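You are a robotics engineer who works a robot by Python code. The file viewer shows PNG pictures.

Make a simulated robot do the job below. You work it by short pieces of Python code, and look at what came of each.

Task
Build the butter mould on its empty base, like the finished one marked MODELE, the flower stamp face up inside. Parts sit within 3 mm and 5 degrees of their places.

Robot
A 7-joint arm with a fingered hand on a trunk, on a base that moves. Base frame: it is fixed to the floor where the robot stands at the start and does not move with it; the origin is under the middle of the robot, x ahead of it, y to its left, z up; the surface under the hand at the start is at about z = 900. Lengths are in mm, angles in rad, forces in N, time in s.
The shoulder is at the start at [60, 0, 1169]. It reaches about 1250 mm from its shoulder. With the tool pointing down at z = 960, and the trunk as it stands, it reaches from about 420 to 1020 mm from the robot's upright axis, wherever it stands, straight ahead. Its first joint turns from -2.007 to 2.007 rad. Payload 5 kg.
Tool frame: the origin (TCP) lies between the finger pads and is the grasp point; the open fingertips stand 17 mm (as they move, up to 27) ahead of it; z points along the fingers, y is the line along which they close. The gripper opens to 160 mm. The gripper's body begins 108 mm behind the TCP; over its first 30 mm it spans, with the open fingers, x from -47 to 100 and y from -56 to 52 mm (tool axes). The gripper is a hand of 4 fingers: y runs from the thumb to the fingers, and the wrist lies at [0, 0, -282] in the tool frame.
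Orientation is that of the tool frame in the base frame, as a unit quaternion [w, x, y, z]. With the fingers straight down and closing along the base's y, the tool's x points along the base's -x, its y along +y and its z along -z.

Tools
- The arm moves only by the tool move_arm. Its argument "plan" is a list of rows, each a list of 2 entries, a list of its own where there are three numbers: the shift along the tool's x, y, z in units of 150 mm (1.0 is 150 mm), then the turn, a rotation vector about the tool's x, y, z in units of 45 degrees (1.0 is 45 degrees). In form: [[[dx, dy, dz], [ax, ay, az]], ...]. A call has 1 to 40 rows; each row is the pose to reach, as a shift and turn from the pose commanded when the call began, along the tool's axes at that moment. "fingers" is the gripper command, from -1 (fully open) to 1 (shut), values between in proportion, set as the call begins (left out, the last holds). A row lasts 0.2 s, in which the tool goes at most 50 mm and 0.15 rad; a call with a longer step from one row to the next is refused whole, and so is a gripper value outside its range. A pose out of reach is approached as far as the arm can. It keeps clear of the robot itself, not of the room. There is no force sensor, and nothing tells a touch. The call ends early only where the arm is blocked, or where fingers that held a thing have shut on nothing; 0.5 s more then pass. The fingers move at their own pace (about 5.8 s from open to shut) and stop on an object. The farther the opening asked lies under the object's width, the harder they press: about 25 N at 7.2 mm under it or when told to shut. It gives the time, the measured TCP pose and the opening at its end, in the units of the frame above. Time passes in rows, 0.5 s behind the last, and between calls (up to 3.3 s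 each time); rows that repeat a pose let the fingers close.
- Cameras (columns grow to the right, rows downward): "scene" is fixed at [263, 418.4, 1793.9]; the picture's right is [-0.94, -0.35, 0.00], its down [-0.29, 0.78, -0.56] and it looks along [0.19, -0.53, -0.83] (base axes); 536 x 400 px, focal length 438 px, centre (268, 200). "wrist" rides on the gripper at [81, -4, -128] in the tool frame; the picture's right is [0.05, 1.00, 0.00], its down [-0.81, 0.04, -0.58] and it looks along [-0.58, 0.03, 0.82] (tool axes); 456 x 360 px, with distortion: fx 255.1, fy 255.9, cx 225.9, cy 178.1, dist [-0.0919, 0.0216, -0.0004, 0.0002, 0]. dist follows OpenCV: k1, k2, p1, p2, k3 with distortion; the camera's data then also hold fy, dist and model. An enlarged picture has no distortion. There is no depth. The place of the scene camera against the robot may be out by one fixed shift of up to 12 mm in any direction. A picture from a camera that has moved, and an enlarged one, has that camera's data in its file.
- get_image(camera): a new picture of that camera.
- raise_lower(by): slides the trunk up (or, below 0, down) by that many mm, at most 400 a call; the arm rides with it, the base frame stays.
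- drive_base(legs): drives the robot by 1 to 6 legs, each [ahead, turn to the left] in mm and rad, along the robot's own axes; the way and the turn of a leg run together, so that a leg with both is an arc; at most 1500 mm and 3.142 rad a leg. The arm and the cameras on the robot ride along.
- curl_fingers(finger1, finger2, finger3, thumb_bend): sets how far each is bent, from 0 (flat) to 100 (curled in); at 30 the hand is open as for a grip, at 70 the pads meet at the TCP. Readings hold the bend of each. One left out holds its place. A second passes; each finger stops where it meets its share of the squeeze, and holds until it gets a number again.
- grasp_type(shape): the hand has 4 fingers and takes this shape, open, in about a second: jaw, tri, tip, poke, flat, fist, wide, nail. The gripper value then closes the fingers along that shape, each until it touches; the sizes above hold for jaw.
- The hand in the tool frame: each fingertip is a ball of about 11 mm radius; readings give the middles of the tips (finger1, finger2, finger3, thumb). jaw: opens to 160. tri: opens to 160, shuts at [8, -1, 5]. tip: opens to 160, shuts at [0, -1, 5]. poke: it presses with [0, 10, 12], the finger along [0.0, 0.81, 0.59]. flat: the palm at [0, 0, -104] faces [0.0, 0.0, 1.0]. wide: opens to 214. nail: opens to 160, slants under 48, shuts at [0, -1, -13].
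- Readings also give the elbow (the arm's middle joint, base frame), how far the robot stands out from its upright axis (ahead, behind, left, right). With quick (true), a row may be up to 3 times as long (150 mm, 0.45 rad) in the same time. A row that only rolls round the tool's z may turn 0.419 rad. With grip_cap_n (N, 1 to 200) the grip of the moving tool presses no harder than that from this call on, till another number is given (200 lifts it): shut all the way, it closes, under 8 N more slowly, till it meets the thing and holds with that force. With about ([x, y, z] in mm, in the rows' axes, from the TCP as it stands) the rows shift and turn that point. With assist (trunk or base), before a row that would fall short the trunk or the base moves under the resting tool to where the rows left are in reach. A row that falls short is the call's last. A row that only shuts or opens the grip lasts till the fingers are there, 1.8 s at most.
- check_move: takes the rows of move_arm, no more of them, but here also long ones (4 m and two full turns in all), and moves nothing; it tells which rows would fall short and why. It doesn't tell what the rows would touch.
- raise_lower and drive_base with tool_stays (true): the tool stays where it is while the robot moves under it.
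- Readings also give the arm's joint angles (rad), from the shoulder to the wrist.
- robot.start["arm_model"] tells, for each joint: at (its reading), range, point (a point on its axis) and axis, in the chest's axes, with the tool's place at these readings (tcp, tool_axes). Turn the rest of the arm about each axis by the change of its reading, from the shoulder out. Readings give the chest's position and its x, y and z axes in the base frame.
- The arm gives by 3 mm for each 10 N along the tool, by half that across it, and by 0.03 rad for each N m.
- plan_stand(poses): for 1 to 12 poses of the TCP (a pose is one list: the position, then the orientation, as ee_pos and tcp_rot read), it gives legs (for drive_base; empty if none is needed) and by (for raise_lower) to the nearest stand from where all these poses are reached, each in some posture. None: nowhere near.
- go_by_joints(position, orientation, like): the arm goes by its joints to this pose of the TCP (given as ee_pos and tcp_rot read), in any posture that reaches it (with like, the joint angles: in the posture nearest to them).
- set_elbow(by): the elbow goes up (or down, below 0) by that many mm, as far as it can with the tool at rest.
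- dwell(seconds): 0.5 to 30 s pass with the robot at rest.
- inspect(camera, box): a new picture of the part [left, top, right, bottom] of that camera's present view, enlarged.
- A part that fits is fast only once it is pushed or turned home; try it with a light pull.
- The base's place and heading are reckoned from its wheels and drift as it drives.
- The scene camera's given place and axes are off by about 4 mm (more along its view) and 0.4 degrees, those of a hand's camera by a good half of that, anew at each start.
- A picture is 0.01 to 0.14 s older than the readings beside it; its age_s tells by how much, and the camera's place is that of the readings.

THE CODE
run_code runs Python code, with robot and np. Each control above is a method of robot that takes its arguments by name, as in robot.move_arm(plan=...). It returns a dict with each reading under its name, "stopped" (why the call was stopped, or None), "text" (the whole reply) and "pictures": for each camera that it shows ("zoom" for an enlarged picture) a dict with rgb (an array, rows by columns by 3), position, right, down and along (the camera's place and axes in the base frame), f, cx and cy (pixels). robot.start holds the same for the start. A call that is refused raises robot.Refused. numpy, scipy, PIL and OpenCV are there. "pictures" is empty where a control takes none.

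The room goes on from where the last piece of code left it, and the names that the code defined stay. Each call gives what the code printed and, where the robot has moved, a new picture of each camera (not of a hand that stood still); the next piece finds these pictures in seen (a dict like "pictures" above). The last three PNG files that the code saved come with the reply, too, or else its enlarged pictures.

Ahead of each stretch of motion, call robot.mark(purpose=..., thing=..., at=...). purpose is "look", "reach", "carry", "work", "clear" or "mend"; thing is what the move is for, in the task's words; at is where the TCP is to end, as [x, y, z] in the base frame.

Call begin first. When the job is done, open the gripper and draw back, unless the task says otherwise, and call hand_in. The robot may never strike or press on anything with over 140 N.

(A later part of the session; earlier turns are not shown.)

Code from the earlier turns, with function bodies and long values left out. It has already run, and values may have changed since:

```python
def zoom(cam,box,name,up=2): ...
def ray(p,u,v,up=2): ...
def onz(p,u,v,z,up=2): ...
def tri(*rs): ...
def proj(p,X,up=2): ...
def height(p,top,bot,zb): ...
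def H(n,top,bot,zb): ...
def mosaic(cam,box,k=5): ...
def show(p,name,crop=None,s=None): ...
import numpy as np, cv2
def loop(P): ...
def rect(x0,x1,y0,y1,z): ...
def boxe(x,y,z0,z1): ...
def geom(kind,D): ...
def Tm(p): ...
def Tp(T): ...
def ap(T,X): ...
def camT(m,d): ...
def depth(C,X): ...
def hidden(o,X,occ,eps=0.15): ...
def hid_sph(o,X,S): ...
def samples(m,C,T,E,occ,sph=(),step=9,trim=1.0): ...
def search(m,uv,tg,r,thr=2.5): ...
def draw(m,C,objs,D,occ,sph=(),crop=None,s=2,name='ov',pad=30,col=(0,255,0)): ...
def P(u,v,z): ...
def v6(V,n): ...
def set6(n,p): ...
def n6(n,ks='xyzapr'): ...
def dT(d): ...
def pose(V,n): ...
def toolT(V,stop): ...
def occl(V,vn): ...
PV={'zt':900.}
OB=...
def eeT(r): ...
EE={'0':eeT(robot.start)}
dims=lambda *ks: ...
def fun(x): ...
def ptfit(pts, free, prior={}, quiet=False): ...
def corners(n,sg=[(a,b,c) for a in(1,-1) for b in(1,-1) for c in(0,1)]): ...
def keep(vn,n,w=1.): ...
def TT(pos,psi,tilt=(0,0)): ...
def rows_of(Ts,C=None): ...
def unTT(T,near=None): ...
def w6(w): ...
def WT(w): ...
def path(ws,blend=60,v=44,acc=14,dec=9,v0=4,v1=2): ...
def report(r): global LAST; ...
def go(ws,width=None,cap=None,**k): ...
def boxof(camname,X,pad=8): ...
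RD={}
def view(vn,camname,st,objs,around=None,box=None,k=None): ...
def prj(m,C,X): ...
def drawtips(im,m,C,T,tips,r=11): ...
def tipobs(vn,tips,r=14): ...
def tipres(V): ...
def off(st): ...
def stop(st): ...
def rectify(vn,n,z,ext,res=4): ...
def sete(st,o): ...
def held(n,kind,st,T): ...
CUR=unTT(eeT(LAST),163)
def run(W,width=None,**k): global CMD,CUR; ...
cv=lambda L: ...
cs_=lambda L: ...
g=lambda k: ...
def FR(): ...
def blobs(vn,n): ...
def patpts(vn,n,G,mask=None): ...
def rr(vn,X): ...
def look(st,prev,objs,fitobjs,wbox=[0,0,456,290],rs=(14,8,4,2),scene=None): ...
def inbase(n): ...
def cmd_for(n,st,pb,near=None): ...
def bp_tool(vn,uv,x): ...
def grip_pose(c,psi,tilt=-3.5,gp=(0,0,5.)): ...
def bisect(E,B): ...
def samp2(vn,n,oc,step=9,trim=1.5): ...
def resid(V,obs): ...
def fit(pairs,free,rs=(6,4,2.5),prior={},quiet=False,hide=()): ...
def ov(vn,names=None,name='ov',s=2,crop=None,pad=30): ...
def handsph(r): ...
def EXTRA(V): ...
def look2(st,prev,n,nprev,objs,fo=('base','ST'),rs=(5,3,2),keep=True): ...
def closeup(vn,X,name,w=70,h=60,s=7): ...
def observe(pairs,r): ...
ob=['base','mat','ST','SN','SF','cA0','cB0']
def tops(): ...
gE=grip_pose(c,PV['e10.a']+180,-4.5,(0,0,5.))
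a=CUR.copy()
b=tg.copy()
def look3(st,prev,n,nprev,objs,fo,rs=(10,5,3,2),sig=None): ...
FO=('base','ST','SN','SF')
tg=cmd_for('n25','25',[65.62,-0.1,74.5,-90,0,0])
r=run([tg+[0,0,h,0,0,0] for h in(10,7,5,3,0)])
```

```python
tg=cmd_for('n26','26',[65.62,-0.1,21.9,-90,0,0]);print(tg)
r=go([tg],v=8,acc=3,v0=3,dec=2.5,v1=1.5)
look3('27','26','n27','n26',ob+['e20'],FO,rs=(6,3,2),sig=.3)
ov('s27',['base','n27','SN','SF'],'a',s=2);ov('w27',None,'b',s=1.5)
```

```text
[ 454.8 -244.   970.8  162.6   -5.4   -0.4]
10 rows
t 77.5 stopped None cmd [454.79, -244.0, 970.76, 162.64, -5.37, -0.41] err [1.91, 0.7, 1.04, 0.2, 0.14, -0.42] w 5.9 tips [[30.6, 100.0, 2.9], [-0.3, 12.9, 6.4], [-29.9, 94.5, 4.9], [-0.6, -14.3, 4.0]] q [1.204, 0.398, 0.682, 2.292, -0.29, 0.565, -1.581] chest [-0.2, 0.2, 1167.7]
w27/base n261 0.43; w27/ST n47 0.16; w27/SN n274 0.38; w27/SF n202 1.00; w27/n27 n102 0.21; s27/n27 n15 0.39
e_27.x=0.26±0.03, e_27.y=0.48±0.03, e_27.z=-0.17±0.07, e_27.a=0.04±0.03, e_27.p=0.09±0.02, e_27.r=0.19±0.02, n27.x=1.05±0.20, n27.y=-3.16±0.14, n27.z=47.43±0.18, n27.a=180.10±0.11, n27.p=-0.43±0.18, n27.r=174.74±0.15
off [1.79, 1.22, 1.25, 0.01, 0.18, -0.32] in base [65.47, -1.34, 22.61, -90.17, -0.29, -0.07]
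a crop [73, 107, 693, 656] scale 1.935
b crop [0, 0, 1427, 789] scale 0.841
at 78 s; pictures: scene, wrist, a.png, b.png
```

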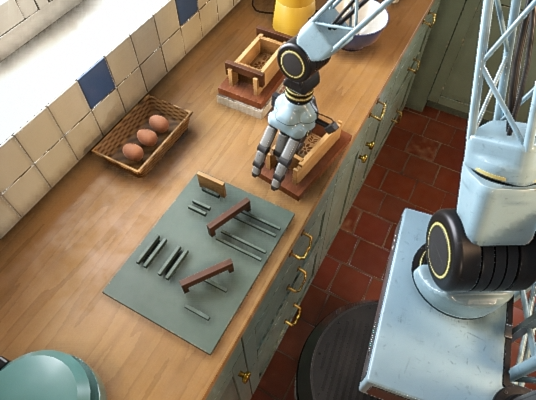

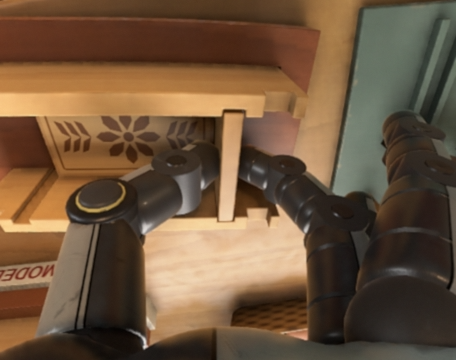

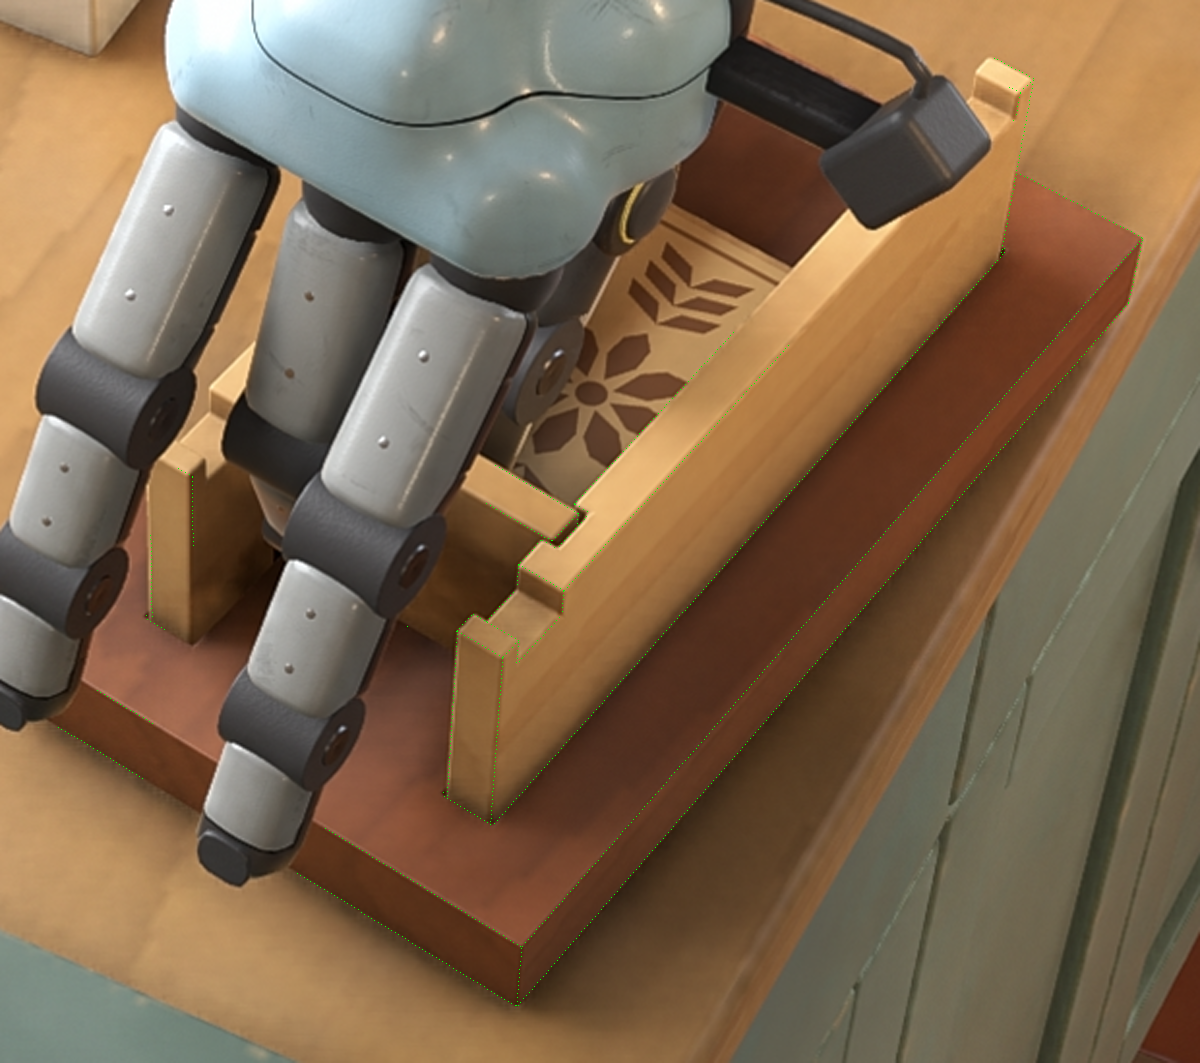

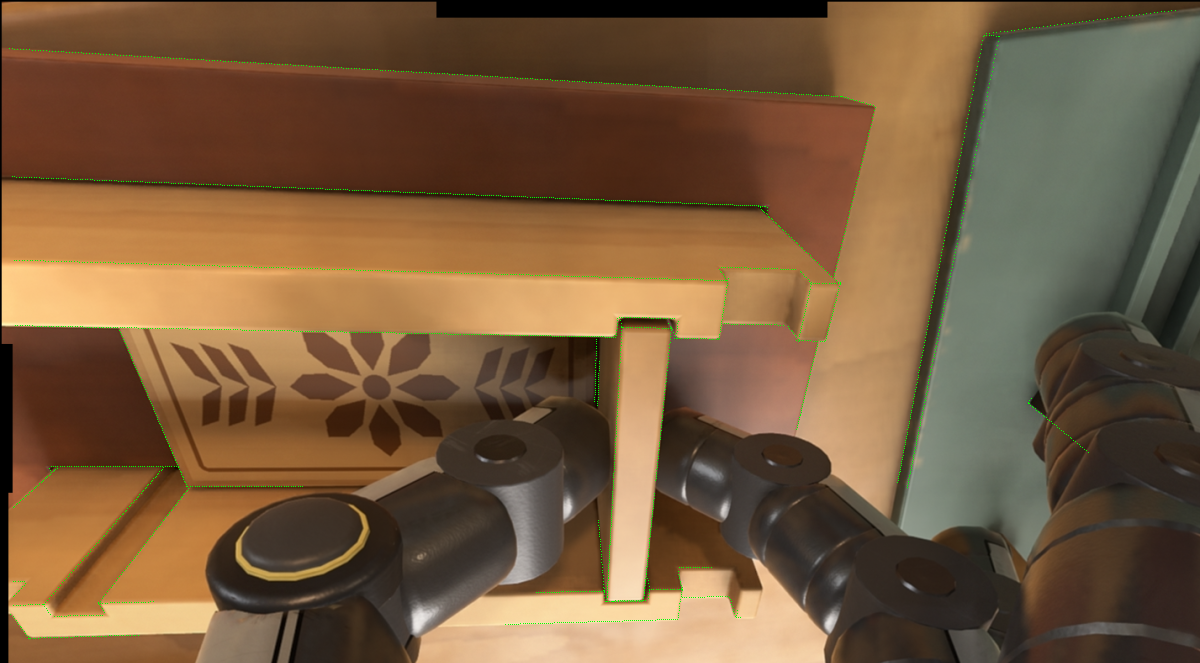

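```python
yb=pose(PV,'base')[:3,1];xb=pose(PV,'base')[:3,0]
r=run([CUR+np.r_[yb*0.9+[0,0,.3],0,0,0.15]])
robot.mark(purpose='clear',thing='end board of the butter mould',at=CUR[:3].round().tolist())
r=run([CUR.copy()]*2,width=24)
o=np.array([1.3,1.4,.3,0,0,0])
c=ap(pose(PV,'e20'),np.array([0,0,PV['end.H']-13]))
gE=grip_pose(c,PV['e20.a'],-4.8,(0,0,5.));tg=gE-o+[0,0,42,0,0,0]
robot.mark(purpose='reach',thing='second end board of the butter mould',at=gE[:3].round().tolist())
a=CUR.copy();a[2]=1036;b=tg.copy();b[2]=1030
r=go([a,b,tg],blend=[32,30],v=44,acc=10,v0=6)
OB['E1']=('end','base');set6('E1',[65.6,-.3,22.7,-90,0,0])
ob=['base','mat','ST','SN','SF','E1','cA0','cB0']
stop('28');sete('28',o)
view('w28','wrist','28',ob+['e20'],box=[0,0,456,300]);view('s28','scene','28',ob,around=['base','SN','SF'])
fit([('w28',['mat','e20','cA0'])],n6('e_28'),rs=(10,5,2));print(np.round(off('28'),2).tolist())
ov('s28',['base','SN','SF','E1','ST'],'a',s=2);ov('w28',None,'b',s=1)
```

```text
t 77.9 stopped None cmd [453.94, -243.73, 971.06, 162.64, -5.37, -0.26] err [2.86, 1.93, 1.24, 0.2, 0.14, -0.57] w 5.9 tips [[30.6, 100.0, 2.9], [-0.3, 12.9, 6.4], [-29.9, 94.5, 4.9], [-0.6, -14.3, 4.0]] q [1.206, 0.394, 0.684, 2.295, -0.29, 0.564, -1.581] chest [-0.2, 0.3, 1167.7]
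t 79.7 stopped None cmd [453.94, -243.73, 971.06, 162.64, -5.37, -0.26] err [2.56, 2.03, 0.94, 0.09, 0.1, -0.1] w 23.5 tips [[30.0, 121.2, -13.2], [-0.5, 22.1, 6.5], [-29.8, 124.1, -14.2], [-0.7, -24.9, 3.9]] q [1.203, 0.398, 0.682, 2.29, -0.29, 0.574, -1.581] chest [-0.1, 0.2, 1167.7]
29 rows
t 86.0 stopped None cmd [614.12, -118.46, 997.26, -8.54, -4.8, 0.0] err [2.38, 0.96, -0.26, -0.07, 0.09, 0.01] w 23.5 tips [[30.4, 121.9, -11.3], [-0.5, 22.1, 6.5], [-29.5, 124.7, -14.9], [-0.7, -24.9, 3.9]] q [0.236, 0.419, 0.084, 2.037, -0.183, 0.695, 1.703] chest [0.1, 0.3, 1168.0]
w28/mat n182 0.20; w28/e20 n113 0.18; w28/cA0 n77 0.59
e_28.x=-0.35±0.07, e_28.y=-0.39±0.06, e_28.z=-0.07±0.14, e_28.a=-0.01±0.04, e_28.p=-0.09±0.05, e_28.r=0.08±0.02
[2.1, 1.4, -0.22, -0.15, 0.08, -0.07]
a crop [43, 26, 693, 656] scale 1.846
b crop [0, 38, 1498, 887] scale 0.801
at 86 s; pictures: scene, wrist, a.png, b.png
```

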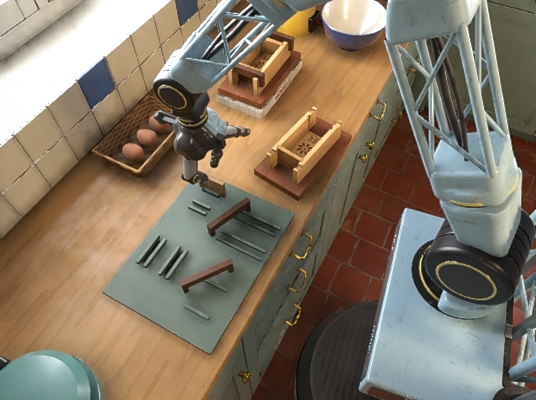

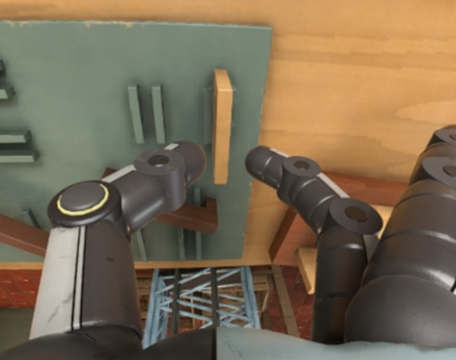

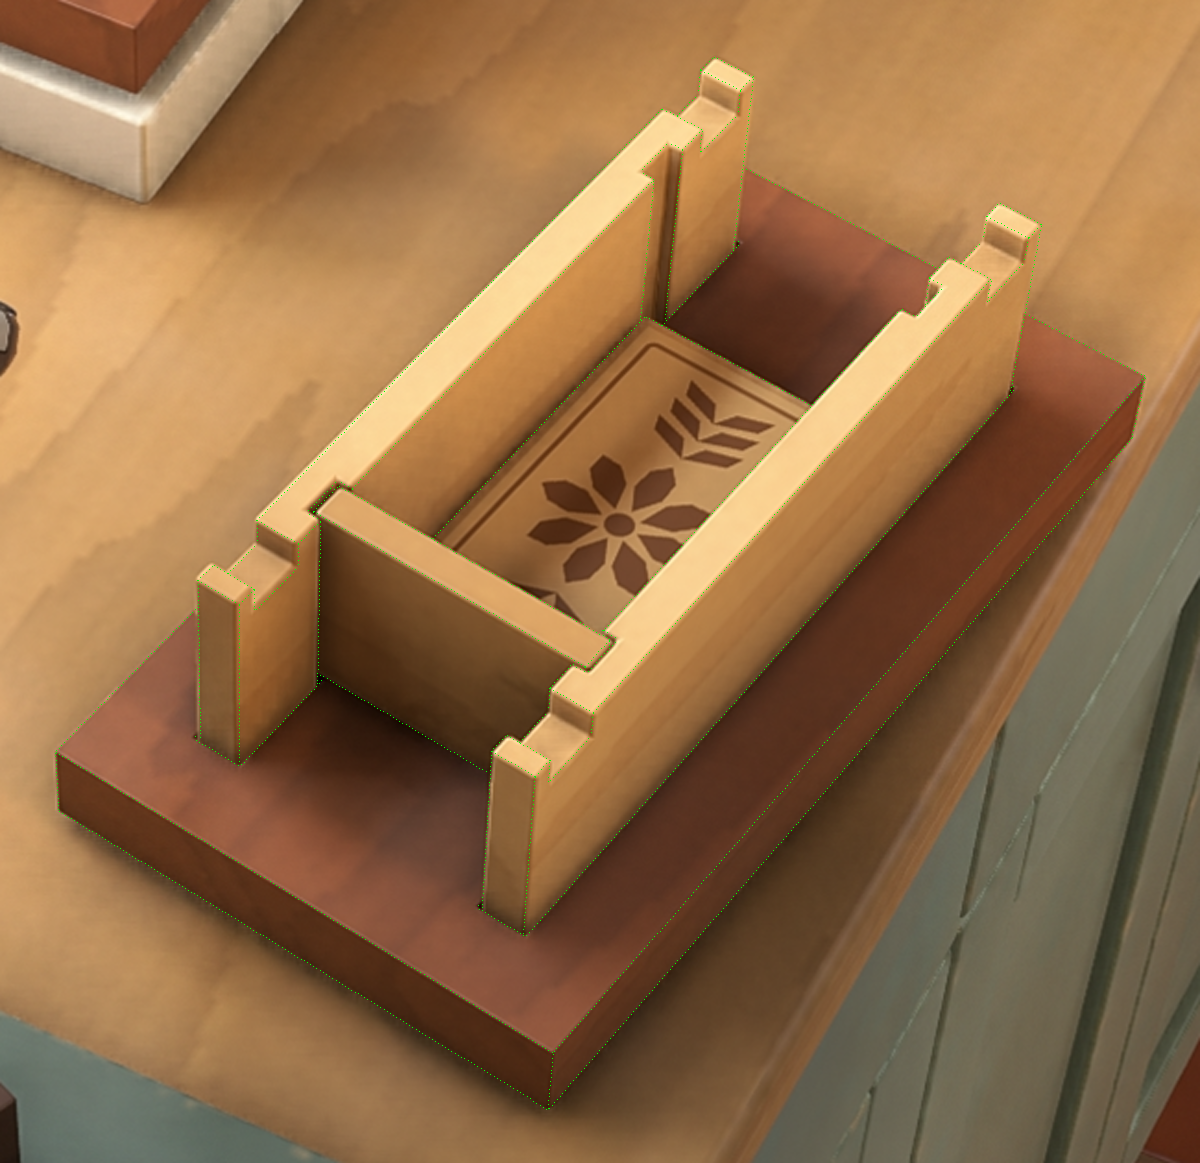

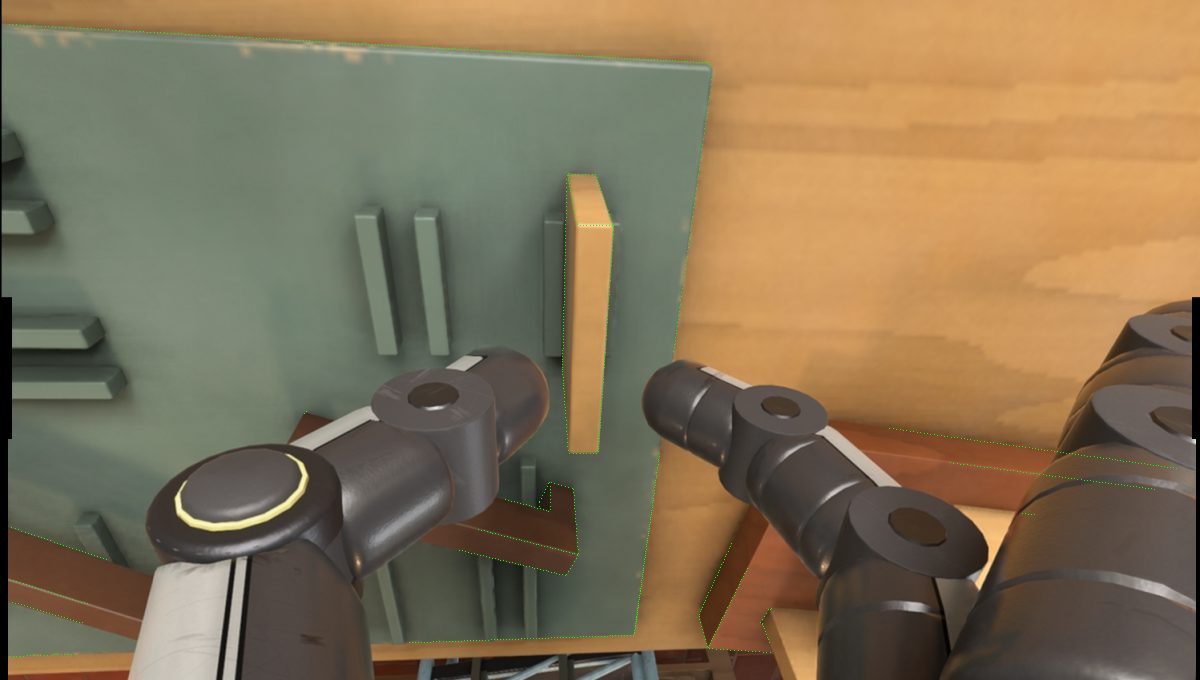

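```python
fit([('s28',['SN','SF','E1'])],n6('SN','xya')+n6('SF','xya')+n6('E1','xya'),rs=(4,2));tops()
tg=gE-off('28')
r=go([tg],width=19,v=15,dec=4,acc=6)
r=run([CUR.copy()]*2,width=0,grip_cap_n=14)
stop('29');sete('29',off('28'))
held('n29','end','29',np.linalg.inv(toolT(PV,'29'))@pose(PV,'e20'))
look('29','28',ob+['n29'],['mat','cA0'],rs=(6,3,2),wbox=[0,0,456,300])
fit([('w29',['n29'])],n6('n29'),rs=(14,8,4,2),prior={k:(PV[k],.5) for k in n6('n29','xzp')})
print(np.round(Tp(pose(PV,'n29')),2),Tp(pose(PV,'e20')))
assert 3<r['grip_width']<11
tg=cmd_for('n29','29',[-65.7,-0.1,87,-90,0,0],near=-17)+off('29')-np.array([1.5,1.4,.3,0,0,0]);print(tg)
robot.mark(purpose='carry',thing='second end board of the butter mould',at=(tg[:3]-[0,0,64]).round().tolist())
a=CUR.copy();a[2]=1056;b=tg.copy();b[2]=1060
r=go([a,b,tg],blend=[32,22],v=30,acc=7,v0=3,dec=6)
assert not r['stopped']
FO=('base','ST','SN','SF','E1')
look3('30','29','n30','n29',ob,FO)
ov('s30',['base','n30','SN','SF'],'a',s=2);ov('w30',None,'b',s=1.5)
```

```text
s28/SN n216 0.32; s28/SF n236 0.29; s28/E1 n58 0.18
SN.x=0.27±0.13, SN.y=40.11±0.06, SN.a=180.02±0.05, SF.x=-0.07±0.12, SF.y=-40.23±0.07, SF.a=-0.23±0.05, E1.x=65.59±0.12, E1.y=0.30±0.24, E1.a=-90.15±0.34
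SN [[-65.38, 39.91, 79.14], [65.92, 39.96, 79.14]]
SF [[65.58, -40.44, 79.05], [-65.72, -39.93, 79.05]]
6 rows
t 87.4 stopped None cmd [613.33, -118.45, 955.78, -8.39, -4.88, 0.07] err [0.77, 1.15, -0.18, -0.23, 0.17, -0.06] w 18.5 tips [[30.7, 115.9, -7.2], [0.1, 20.3, 7.0], [-29.5, 124.7, -14.9], [0.0, -22.2, 4.0]] q [0.22, 0.48, 0.065, 2.058, -0.197, 0.613, 1.719] chest [0.0, 0.4, 1168.0]
t 89.1 stopped None cmd [613.33, -118.45, 955.78, -8.39, -4.88, 0.07] err [0.87, 0.95, -0.08, -0.23, 0.17, -0.06] w 6.8 tips [[30.0, 104.6, 0.3], [0.1, 12.8, 6.5], [-29.7, 106.1, -1.4], [0.1, -15.4, 2.7]] q [0.22, 0.48, 0.065, 2.058, -0.197, 0.613, 1.719] chest [-0.1, 0.3, 1168.0]
w29/mat n168 0.19; w29/cA0 n97 0.64
e_29.x=1.33±0.05, e_29.y=-0.68±0.08, e_29.z=-0.87±0.13, e_29.a=0.00±0.06, e_29.p=-0.09±0.05, e_29.r=0.04±0.02
off [2.31, 1.49, 0.72, -0.27, 0.17, -0.15]
w29/n29 n125 0.16
n29.x=0.68±0.12, n29.y=-3.72±0.07, n29.z=47.77±0.17, n29.a=-0.14±0.08, n29.p=0.10±0.27, n29.r=-175.39±0.09
[ 616.2 -117.3  908.6   -8.5   -0.    -0.1] [ 615.4 -117.5  907.3   -8.5    0.     0. ]
[ 414.3 -367.5 1036.5  -17.4   -4.6   -0.1]
19 rows
t 93.4 stopped None cmd [414.33, -367.53, 1036.49, -17.42, -4.61, -0.09] err [0.67, 1.23, 0.71, -0.07, -0.23, 0.26] w 6.8 tips [[29.4, 95.2, 2.9], [0.1, 12.8, 6.5], [-29.9, 94.1, 5.5], [0.1, -15.4, 2.7]] q [0.658, 0.257, -0.115, 2.182, -0.073, 0.668, 1.164] chest [-0.1, 0.1, 1167.8]
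w30/base n260 0.29; w30/ST n74 0.89; w30/SN n116 0.60; w30/SF n330 0.57; w30/E1 n78 0.66; w30/n30 n125 0.12; s30/n30 n66 0.54
e_30.x=-0.48±0.06, e_30.y=-0.06±0.09, e_30.z=0.19±0.13, e_30.a=0.09±0.05, e_30.p=1.17±0.03, e_30.r=0.11±0.02, n30.x=0.81±0.10, n30.y=-3.89±0.06, n30.z=47.22±0.13, n30.a=-0.21±0.07, n30.p=-0.47±0.19, n30.r=-175.21±0.08
off [0.22, 1.42, 0.52, -0.13, -0.14, 1.43] in base [-65.97, -0.19, 87.78, -90.05, -0.86, 0.03]
a crop [43, 54, 693, 716] scale 1.813
b crop [0, 31, 966, 745] scale 1.242
at 93 s; pictures: scene, wrist, a.png, b.png
```

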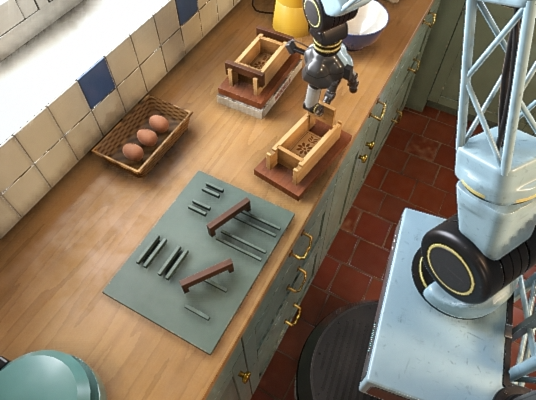

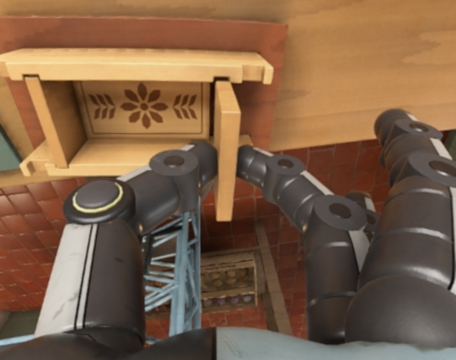

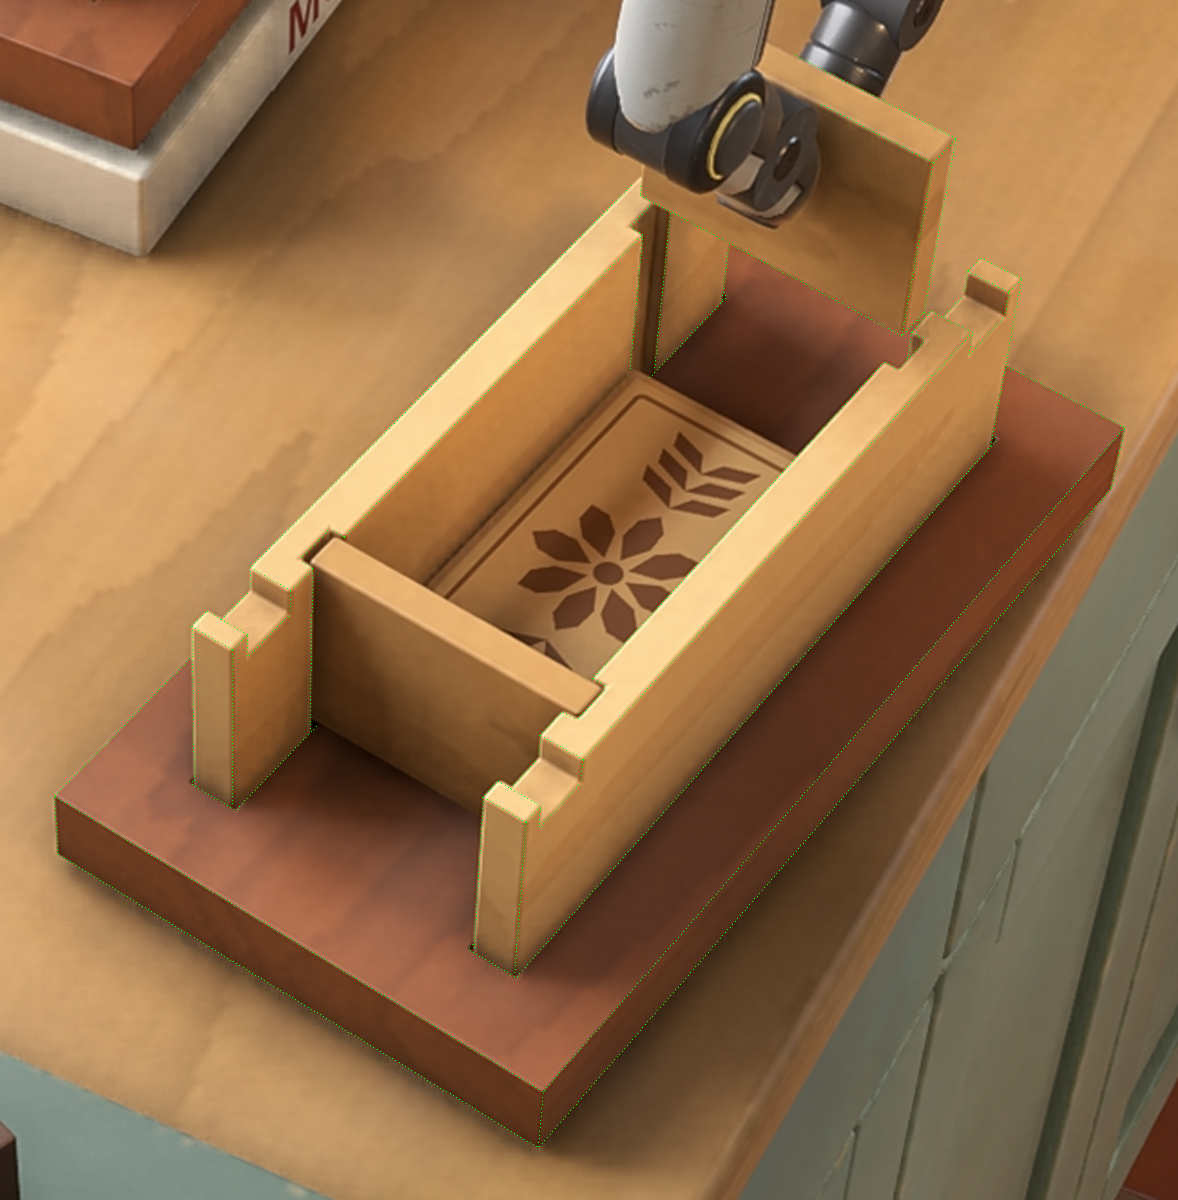

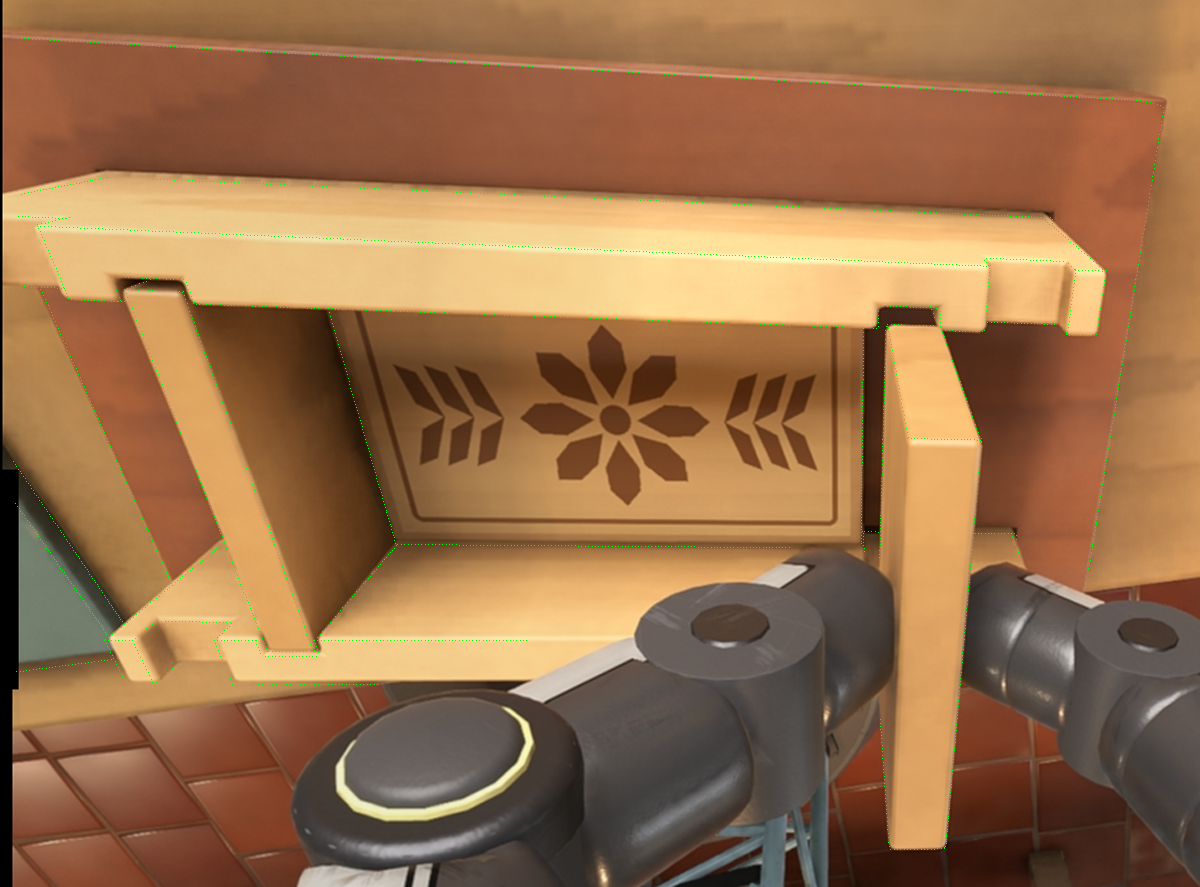

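```python
def refit(st,n,nprev,fo,o0=(1.4,1.4,.4),sig=None):
    o=np.r_[o0,(unTT(EE[st],RD[st][0][3])-RD[st][0])[3:]];sete(st,o);set6(n,v6(PV,nprev))
    fit([('w'+st,list(fo))],n6('e_'+st,'xyz'),rs=(6,4,2),quiet=True)
    fit([('w'+st,[n])],n6(n),rs=(10,5,2),prior={k:(PV[k],1.) for k in n6(n,'xzp')},quiet=True)
    pr={n+'.'+k:(PV[nprev+'.'+k],sig) for k in 'xzp'} if sig else {}
    fit([('w'+st,list(fo)+[n]),('s'+st,[n])],n6('e_'+st)+n6(n),rs=(3,2),prior=pr)
    print('off',np.round(off(st),2).tolist(),'in base',inbase(n))
def look3(st,prev,n,nprev,objs,fo,sig=None,o0=None):
    stop(st);sete(st,off(prev));held(n,OB[nprev][0],st,Tm(v6(PV,nprev)))
    view('w'+st,'wrist',st,objs+[n],box=[0,0,456,300]);view('s'+st,'scene',st,objs+[n],around=['base','SN','SF',n])
    refit(st,n,nprev,fo,off(prev)[:3] if o0 is None else o0,sig)
refit('30','n30','n29',FO)
ov('w30',None,'b',s=1.5)
```

```text
w30/base n263 0.28; w30/ST n82 0.20; w30/SN n162 1.30; w30/SF n359 0.52; w30/E1 n92 0.48; w30/n30 n125 0.17; s30/n30 n67 0.46
e_30.x=0.68±0.05, e_30.y=-0.05±0.07, e_30.z=-0.28±0.10, e_30.a=-0.02±0.04, e_30.p=-0.07±0.03, e_30.r=-0.02±0.02, n30.x=0.80±0.10, n30.y=-3.90±0.06, n30.z=47.57±0.13, n30.a=-0.14±0.08, n30.p=0.25±0.18, n30.r=-175.16±0.08
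off [1.34, 1.1, 0.99, -0.06, -0.26, 0.18] in base [-66.06, -0.31, 87.87, -90.04, -0.33, -0.03]
b crop [0, 23, 968, 744] scale 1.24
at 93 s; pictures: b.png
```

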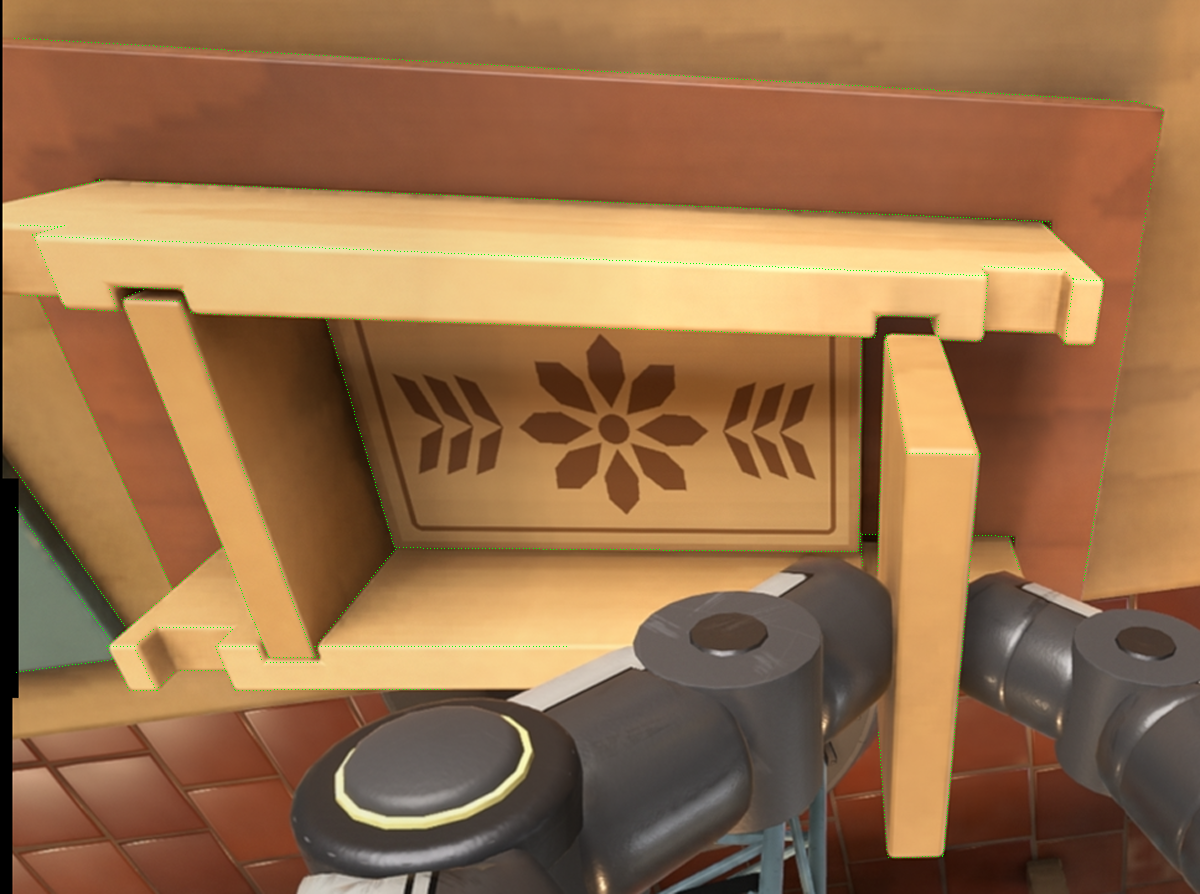

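```python
fit([('w30',list(FO)+['n30']),('s30',['n30','SN','SF','E1'])],n6('e_30')+n6('n30')+n6('SN','xya')+n6('SF','xya')+n6('E1','xya'),rs=(3,2));tops();print(inbase('n30'))
tg=cmd_for('n30','30',[-65.6,-0.05,74,-90.1,0,0]);print(tg)
r=run([tg+[0,0,h,0,0,0] for h in(10.5,7.5,5.3,3,0)])
look3('31','30','n31','n30',ob,FO,sig=.3)
closeup('w31',[-65.6,-36,79],'a',110,90,4);closeup('s31',[-65.6,0,79],'b',110,90,4)
```

```text
w30/base n260 0.24; w30/ST n82 0.22; w30/SN n166 0.71; w30/SF n361 0.50; w30/E1 n80 1.45; w30/n30 n125 0.16; s30/n30 n67 0.42; s30/SN n216 0.41; s30/SF n177 0.43; s30/E1 n55 0.31
e_30.x=0.65±0.10, e_30.y=-0.15±0.11, e_30.z=-0.23±0.11, e_30.a=-0.04±0.05, e_30.p=-0.05±0.05, e_30.r=-0.03±0.02, n30.x=0.82±0.10, n30.y=-3.89±0.06, n30.z=47.53±0.13, n30.a=-0.15±0.07, n30.p=0.24±0.19, n30.r=-175.18±0.08, SN.x=-0.09±0.07, SN.y=40.06±0.06, SN.a=179.96±0.04, SF.x=0.02±0.07, SF.y=-40.24±0.05, SF.a=-0.23±0.03, E1.x=65.59±0.07, E1.y=0.34±0.25, E1.a=-89.95±0.16
SN [[-65.74, 39.93, 79.14], [65.56, 39.84, 79.14]]
SF [[65.66, -40.46, 79.05], [-65.63, -39.93, 79.05]]
[-65.99, -0.32, 87.86, -90.01, -0.34, -0.07]
[ 414.4 -367.2 1022.6  -17.5   -4.5   -0.4]
t 94.7 stopped None cmd [414.44, -367.22, 1022.63, -17.49, -4.54, -0.43] err [0.86, 1.02, 0.17, 0.11, 0.0, 0.31] w 6.8 tips [[29.4, 95.2, 2.9], [0.1, 12.8, 6.5], [-29.9, 94.1, 5.5], [0.1, -15.4, 2.7]] q [0.689, 0.279, -0.08, 2.187, -0.082, 0.648, 1.175] chest [-0.1, 0.2, 1167.9]
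w31/base n264 0.18; w31/ST n74 0.23; w31/SN n147 0.64; w31/SF n329 0.62; w31/E1 n98 1.10; w31/n31 n111 0.19; s31/n31 n59 0.36
e_31.x=0.10±0.05, e_31.y=-0.98±0.06, e_31.z=-0.63±0.09, e_31.a=0.03±0.04, e_31.p=-0.14±0.02, e_31.r=0.08±0.01, n31.x=0.78±0.16, n31.y=-3.70±0.06, n31.z=47.54±0.13, n31.a=-0.20±0.08, n31.p=0.21±0.17, n31.r=-175.44±0.08
off [1.25, 1.97, 0.72, 0.02, 0.03, 0.18] in base [-64.82, 0.31, 73.79, -89.98, 0.05, 0.05]
a (180, 220, 3) scale 4
b (180, 220, 3) scale 4
at 95 s; pictures: scene, wrist, a.png, b.png
```

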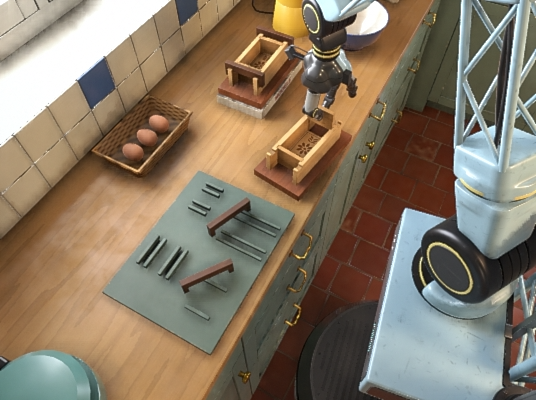

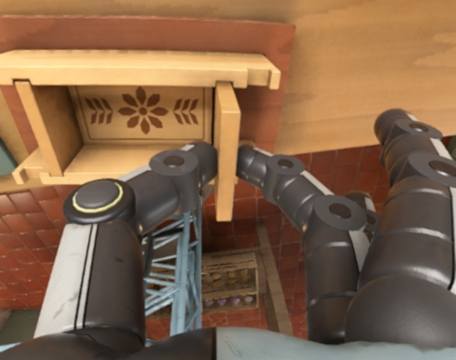

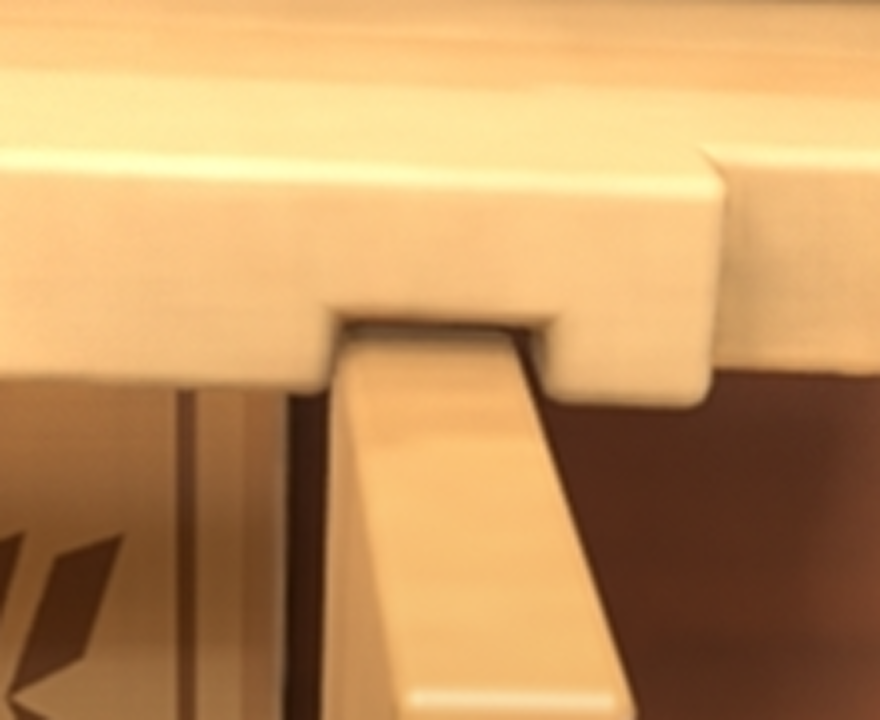

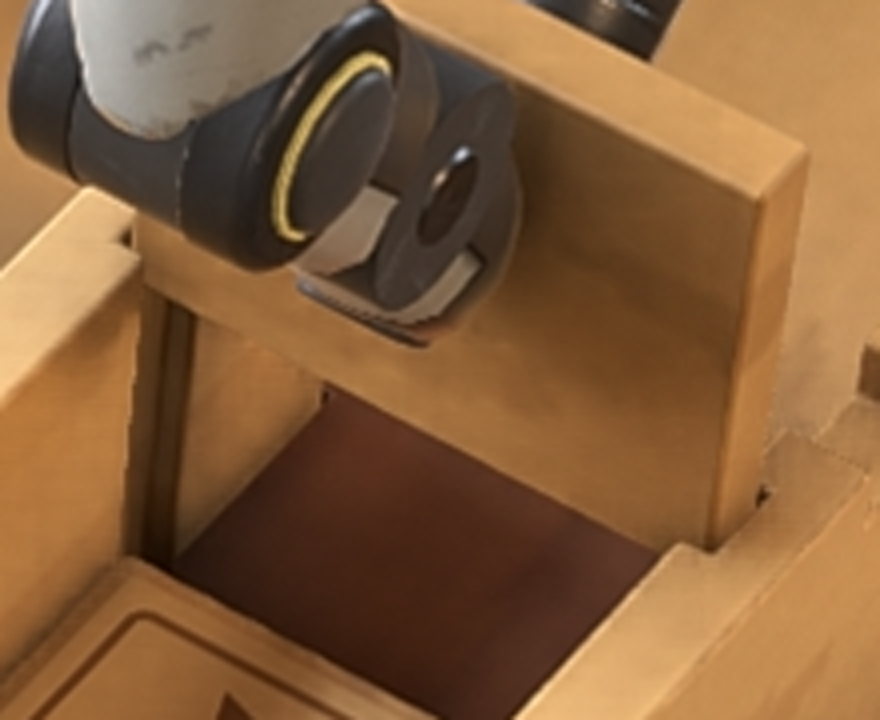

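```python
tg=cmd_for('n31','31',[-65.5,0.05,22.0,-90.05,0,0]);print(tg)
W_=path([tg],v=8,acc=3,v0=3,dec=2.5,v1=1.5);W_[1:,:2]=tg[:2]
r=run(W_)
look3('32','31','n32','n31',ob,FO,sig=.3)
ov('s32',['base','n32','SN','SF'],'a',s=2);ov('w32',None,'b',s=1.5)
```

```text
[ 414.5 -367.9  970.8  -17.6   -4.6   -0.4]
t 96.7 stopped None cmd [414.46, -367.9, 970.84, -17.56, -4.59, -0.37] err [2.44, 1.9, 2.06, 0.18, 0.05, 0.26] w 6.8 tips [[29.4, 95.2, 2.9], [0.1, 12.8, 6.5], [-29.9, 94.1, 5.5], [0.1, -15.4, 2.7]] q [0.684, 0.367, -0.087, 2.211, -0.077, 0.536, 1.175] chest [-0.1, 0.2, 1167.9]
w32/base n238 0.19; w32/ST n42 0.38; w32/SN n159 0.41; w32/SF n339 0.36; w32/E1 n50 0.95; w32/n32 n83 0.09; s32/n32 n23 0.41
e_32.x=-0.69±0.03, e_32.y=0.76±0.03, e_32.z=0.54±0.06, e_32.a=-0.02±0.03, e_32.p=-0.10±0.02, e_32.r=0.06±0.02, n32.x=0.80±0.20, n32.y=-3.75±0.09, n32.z=47.65±0.18, n32.a=-0.13±0.09, n32.p=0.15±0.25, n32.r=-175.33±0.11
off [1.54, 1.34, 1.58, 0.11, 0.03, 0.16] in base [-65.98, -0.4, 22.75, -90.04, 0.07, 0.11]
a crop [43, 99, 693, 650] scale 1.846
b crop [0, 41, 1062, 788] scale 1.13
at 97 s; pictures: scene, wrist, a.png, b.png
```

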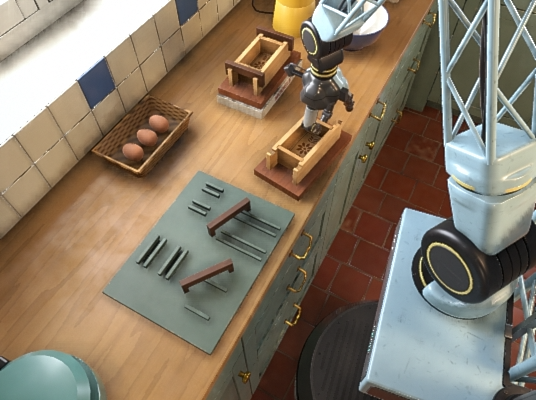

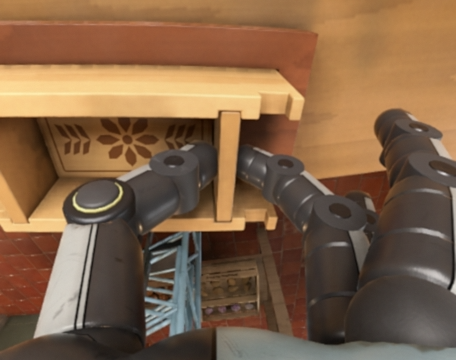

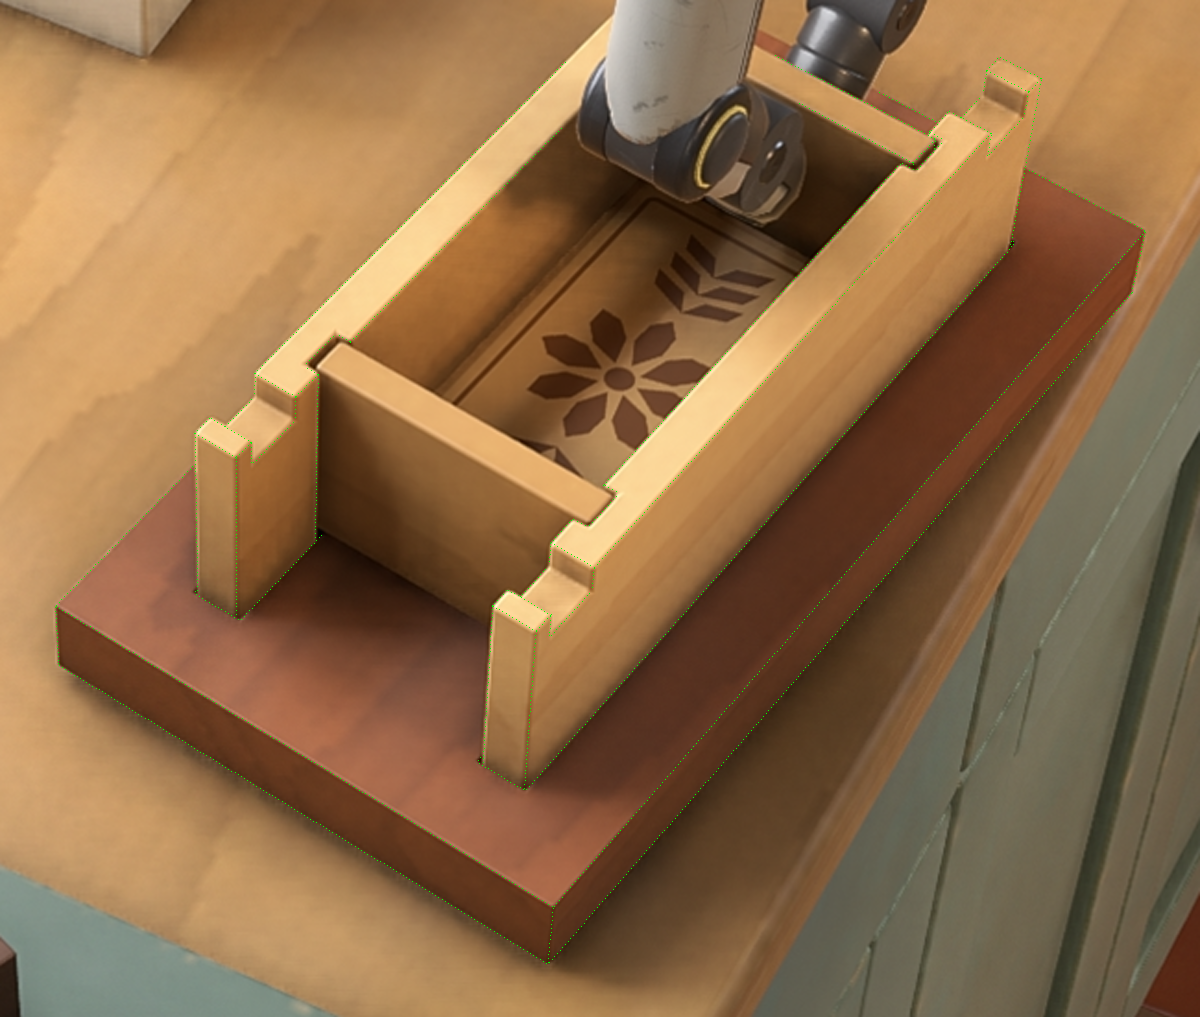

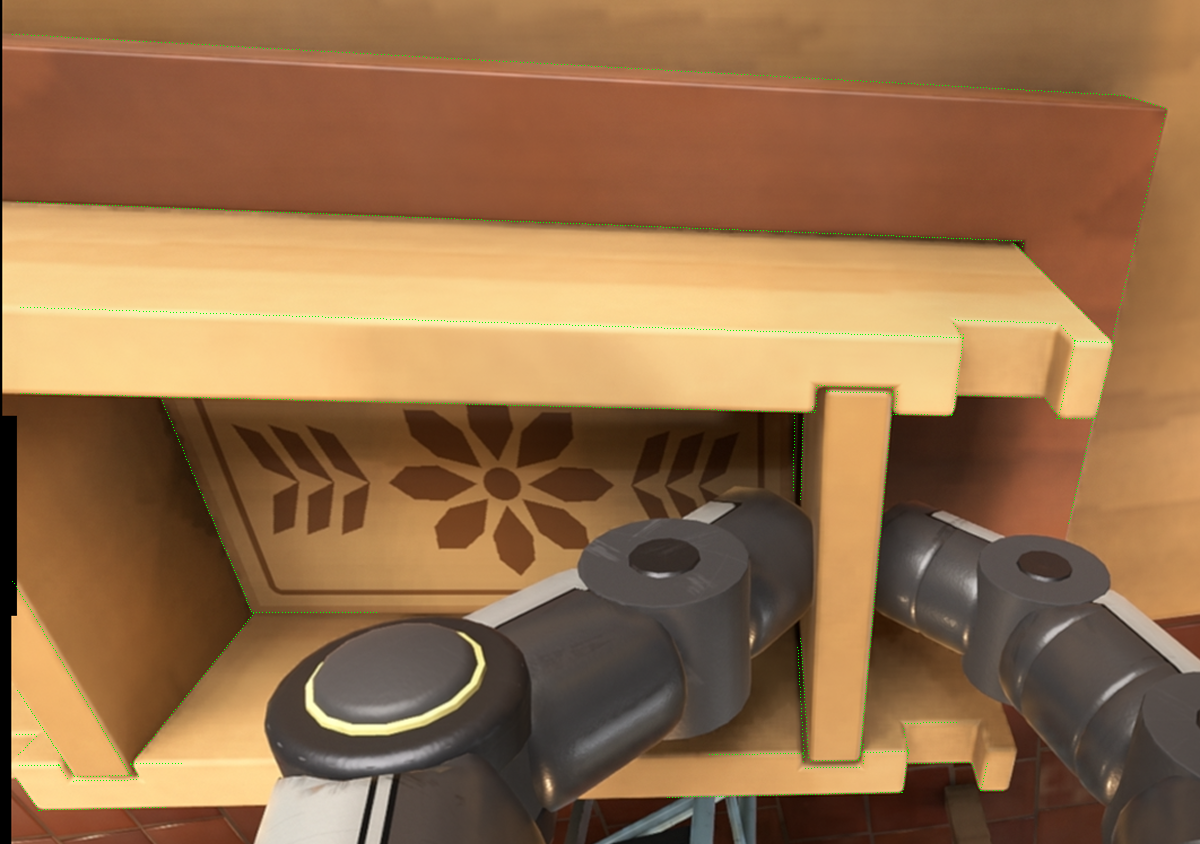

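```python
robot.mark(purpose='clear',thing='second end board of the butter mould',at=CUR[:3].round().tolist())
r=run([CUR+[0,0,.3,0,0,0]]*2,width=22)
o=np.array([1.8,1.4,.2,0,0,0])
c=ap(pose(PV,'cA0'),np.array([0,0,PV['clamp.H']-12]))
gA=grip_pose(c,PV['cA0.a']-90,-1.0,(0,0,5.));tg=gA-o+[0,0,42,0,0,0]
robot.mark(purpose='reach',thing='dark clamp of the butter mould',at=gA[:3].round().tolist())
a=CUR.copy();a[2]=1036;b=tg.copy();b[2]=1032
r=go([a,b,tg],width=134,blend=[32,30],v=28,acc=8,v0=6,dec=6)
OB['E2']=('end','base');set6('E2',[-65.9,-.3,22.7,-90,0,0])
ob=['base','mat','ST','SN','SF','E1','E2','cB0'];FO=('base','ST','SN','SF','E1','E2')
stop('33');sete('33',o)
view('w33','wrist','33',ob+['cA0'],box=[0,0,456,300]);view('s33','scene','33',ob,around=['base','SN','SF'])
fit([('w33',['mat','cA0'])],n6('e_33','xyz'),rs=(8,4),quiet=True)
fit([('w33',['mat','cA0'])],n6('e_33'),rs=(4,2));print(np.round(off('33'),2).tolist())
ov('s33',['base','SN','SF','E1','E2','ST'],'a',s=2);ov('w33',None,'b',s=1)
```

```text
t 98.4 stopped None cmd [414.46, -367.9, 971.14, -17.56, -4.59, -0.37] err [2.24, 1.8, 1.56, 0.18, 0.05, 0.26] w 24.1 tips [[30.2, 123.3, -12.6], [0.0, 21.6, 5.6], [-29.4, 120.2, -10.2], [0.6, -24.0, 4.2]] q [0.684, 0.367, -0.087, 2.211, -0.077, 0.534, 1.175] chest [-0.1, 0.2, 1167.9]
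20 rows
t 102.9 stopped None cmd [538.67, -51.04, 984.16, -29.52, -1.0, 0.0] err [1.33, 1.54, 1.54, -0.28, -0.28, 0.1] w 134.8 tips [[30.5, 122.1, -13.4], [-0.5, 76.7, 6.9], [-29.9, 123.2, -13.4], [0.6, -79.7, 4.2]] q [0.15, 0.318, 0.066, 2.248, -0.072, 0.585, 2.063] chest [-0.1, 0.4, 1167.9]
w33/mat n142 0.20; w33/cA0 n240 0.33
e_33.x=0.04±0.06, e_33.y=0.03±0.09, e_33.z=1.12±0.09, e_33.a=0.10±0.06, e_33.p=-0.13±0.03, e_33.r=0.08±0.04
[1.34, 1.47, 0.42, -0.36, -0.18, -0.03]
a crop [115, 21, 693, 650] scale 1.908
b crop [301, 0, 1502, 854] scale 0.999
at 103 s; pictures: scene, wrist, a.png, b.png
```

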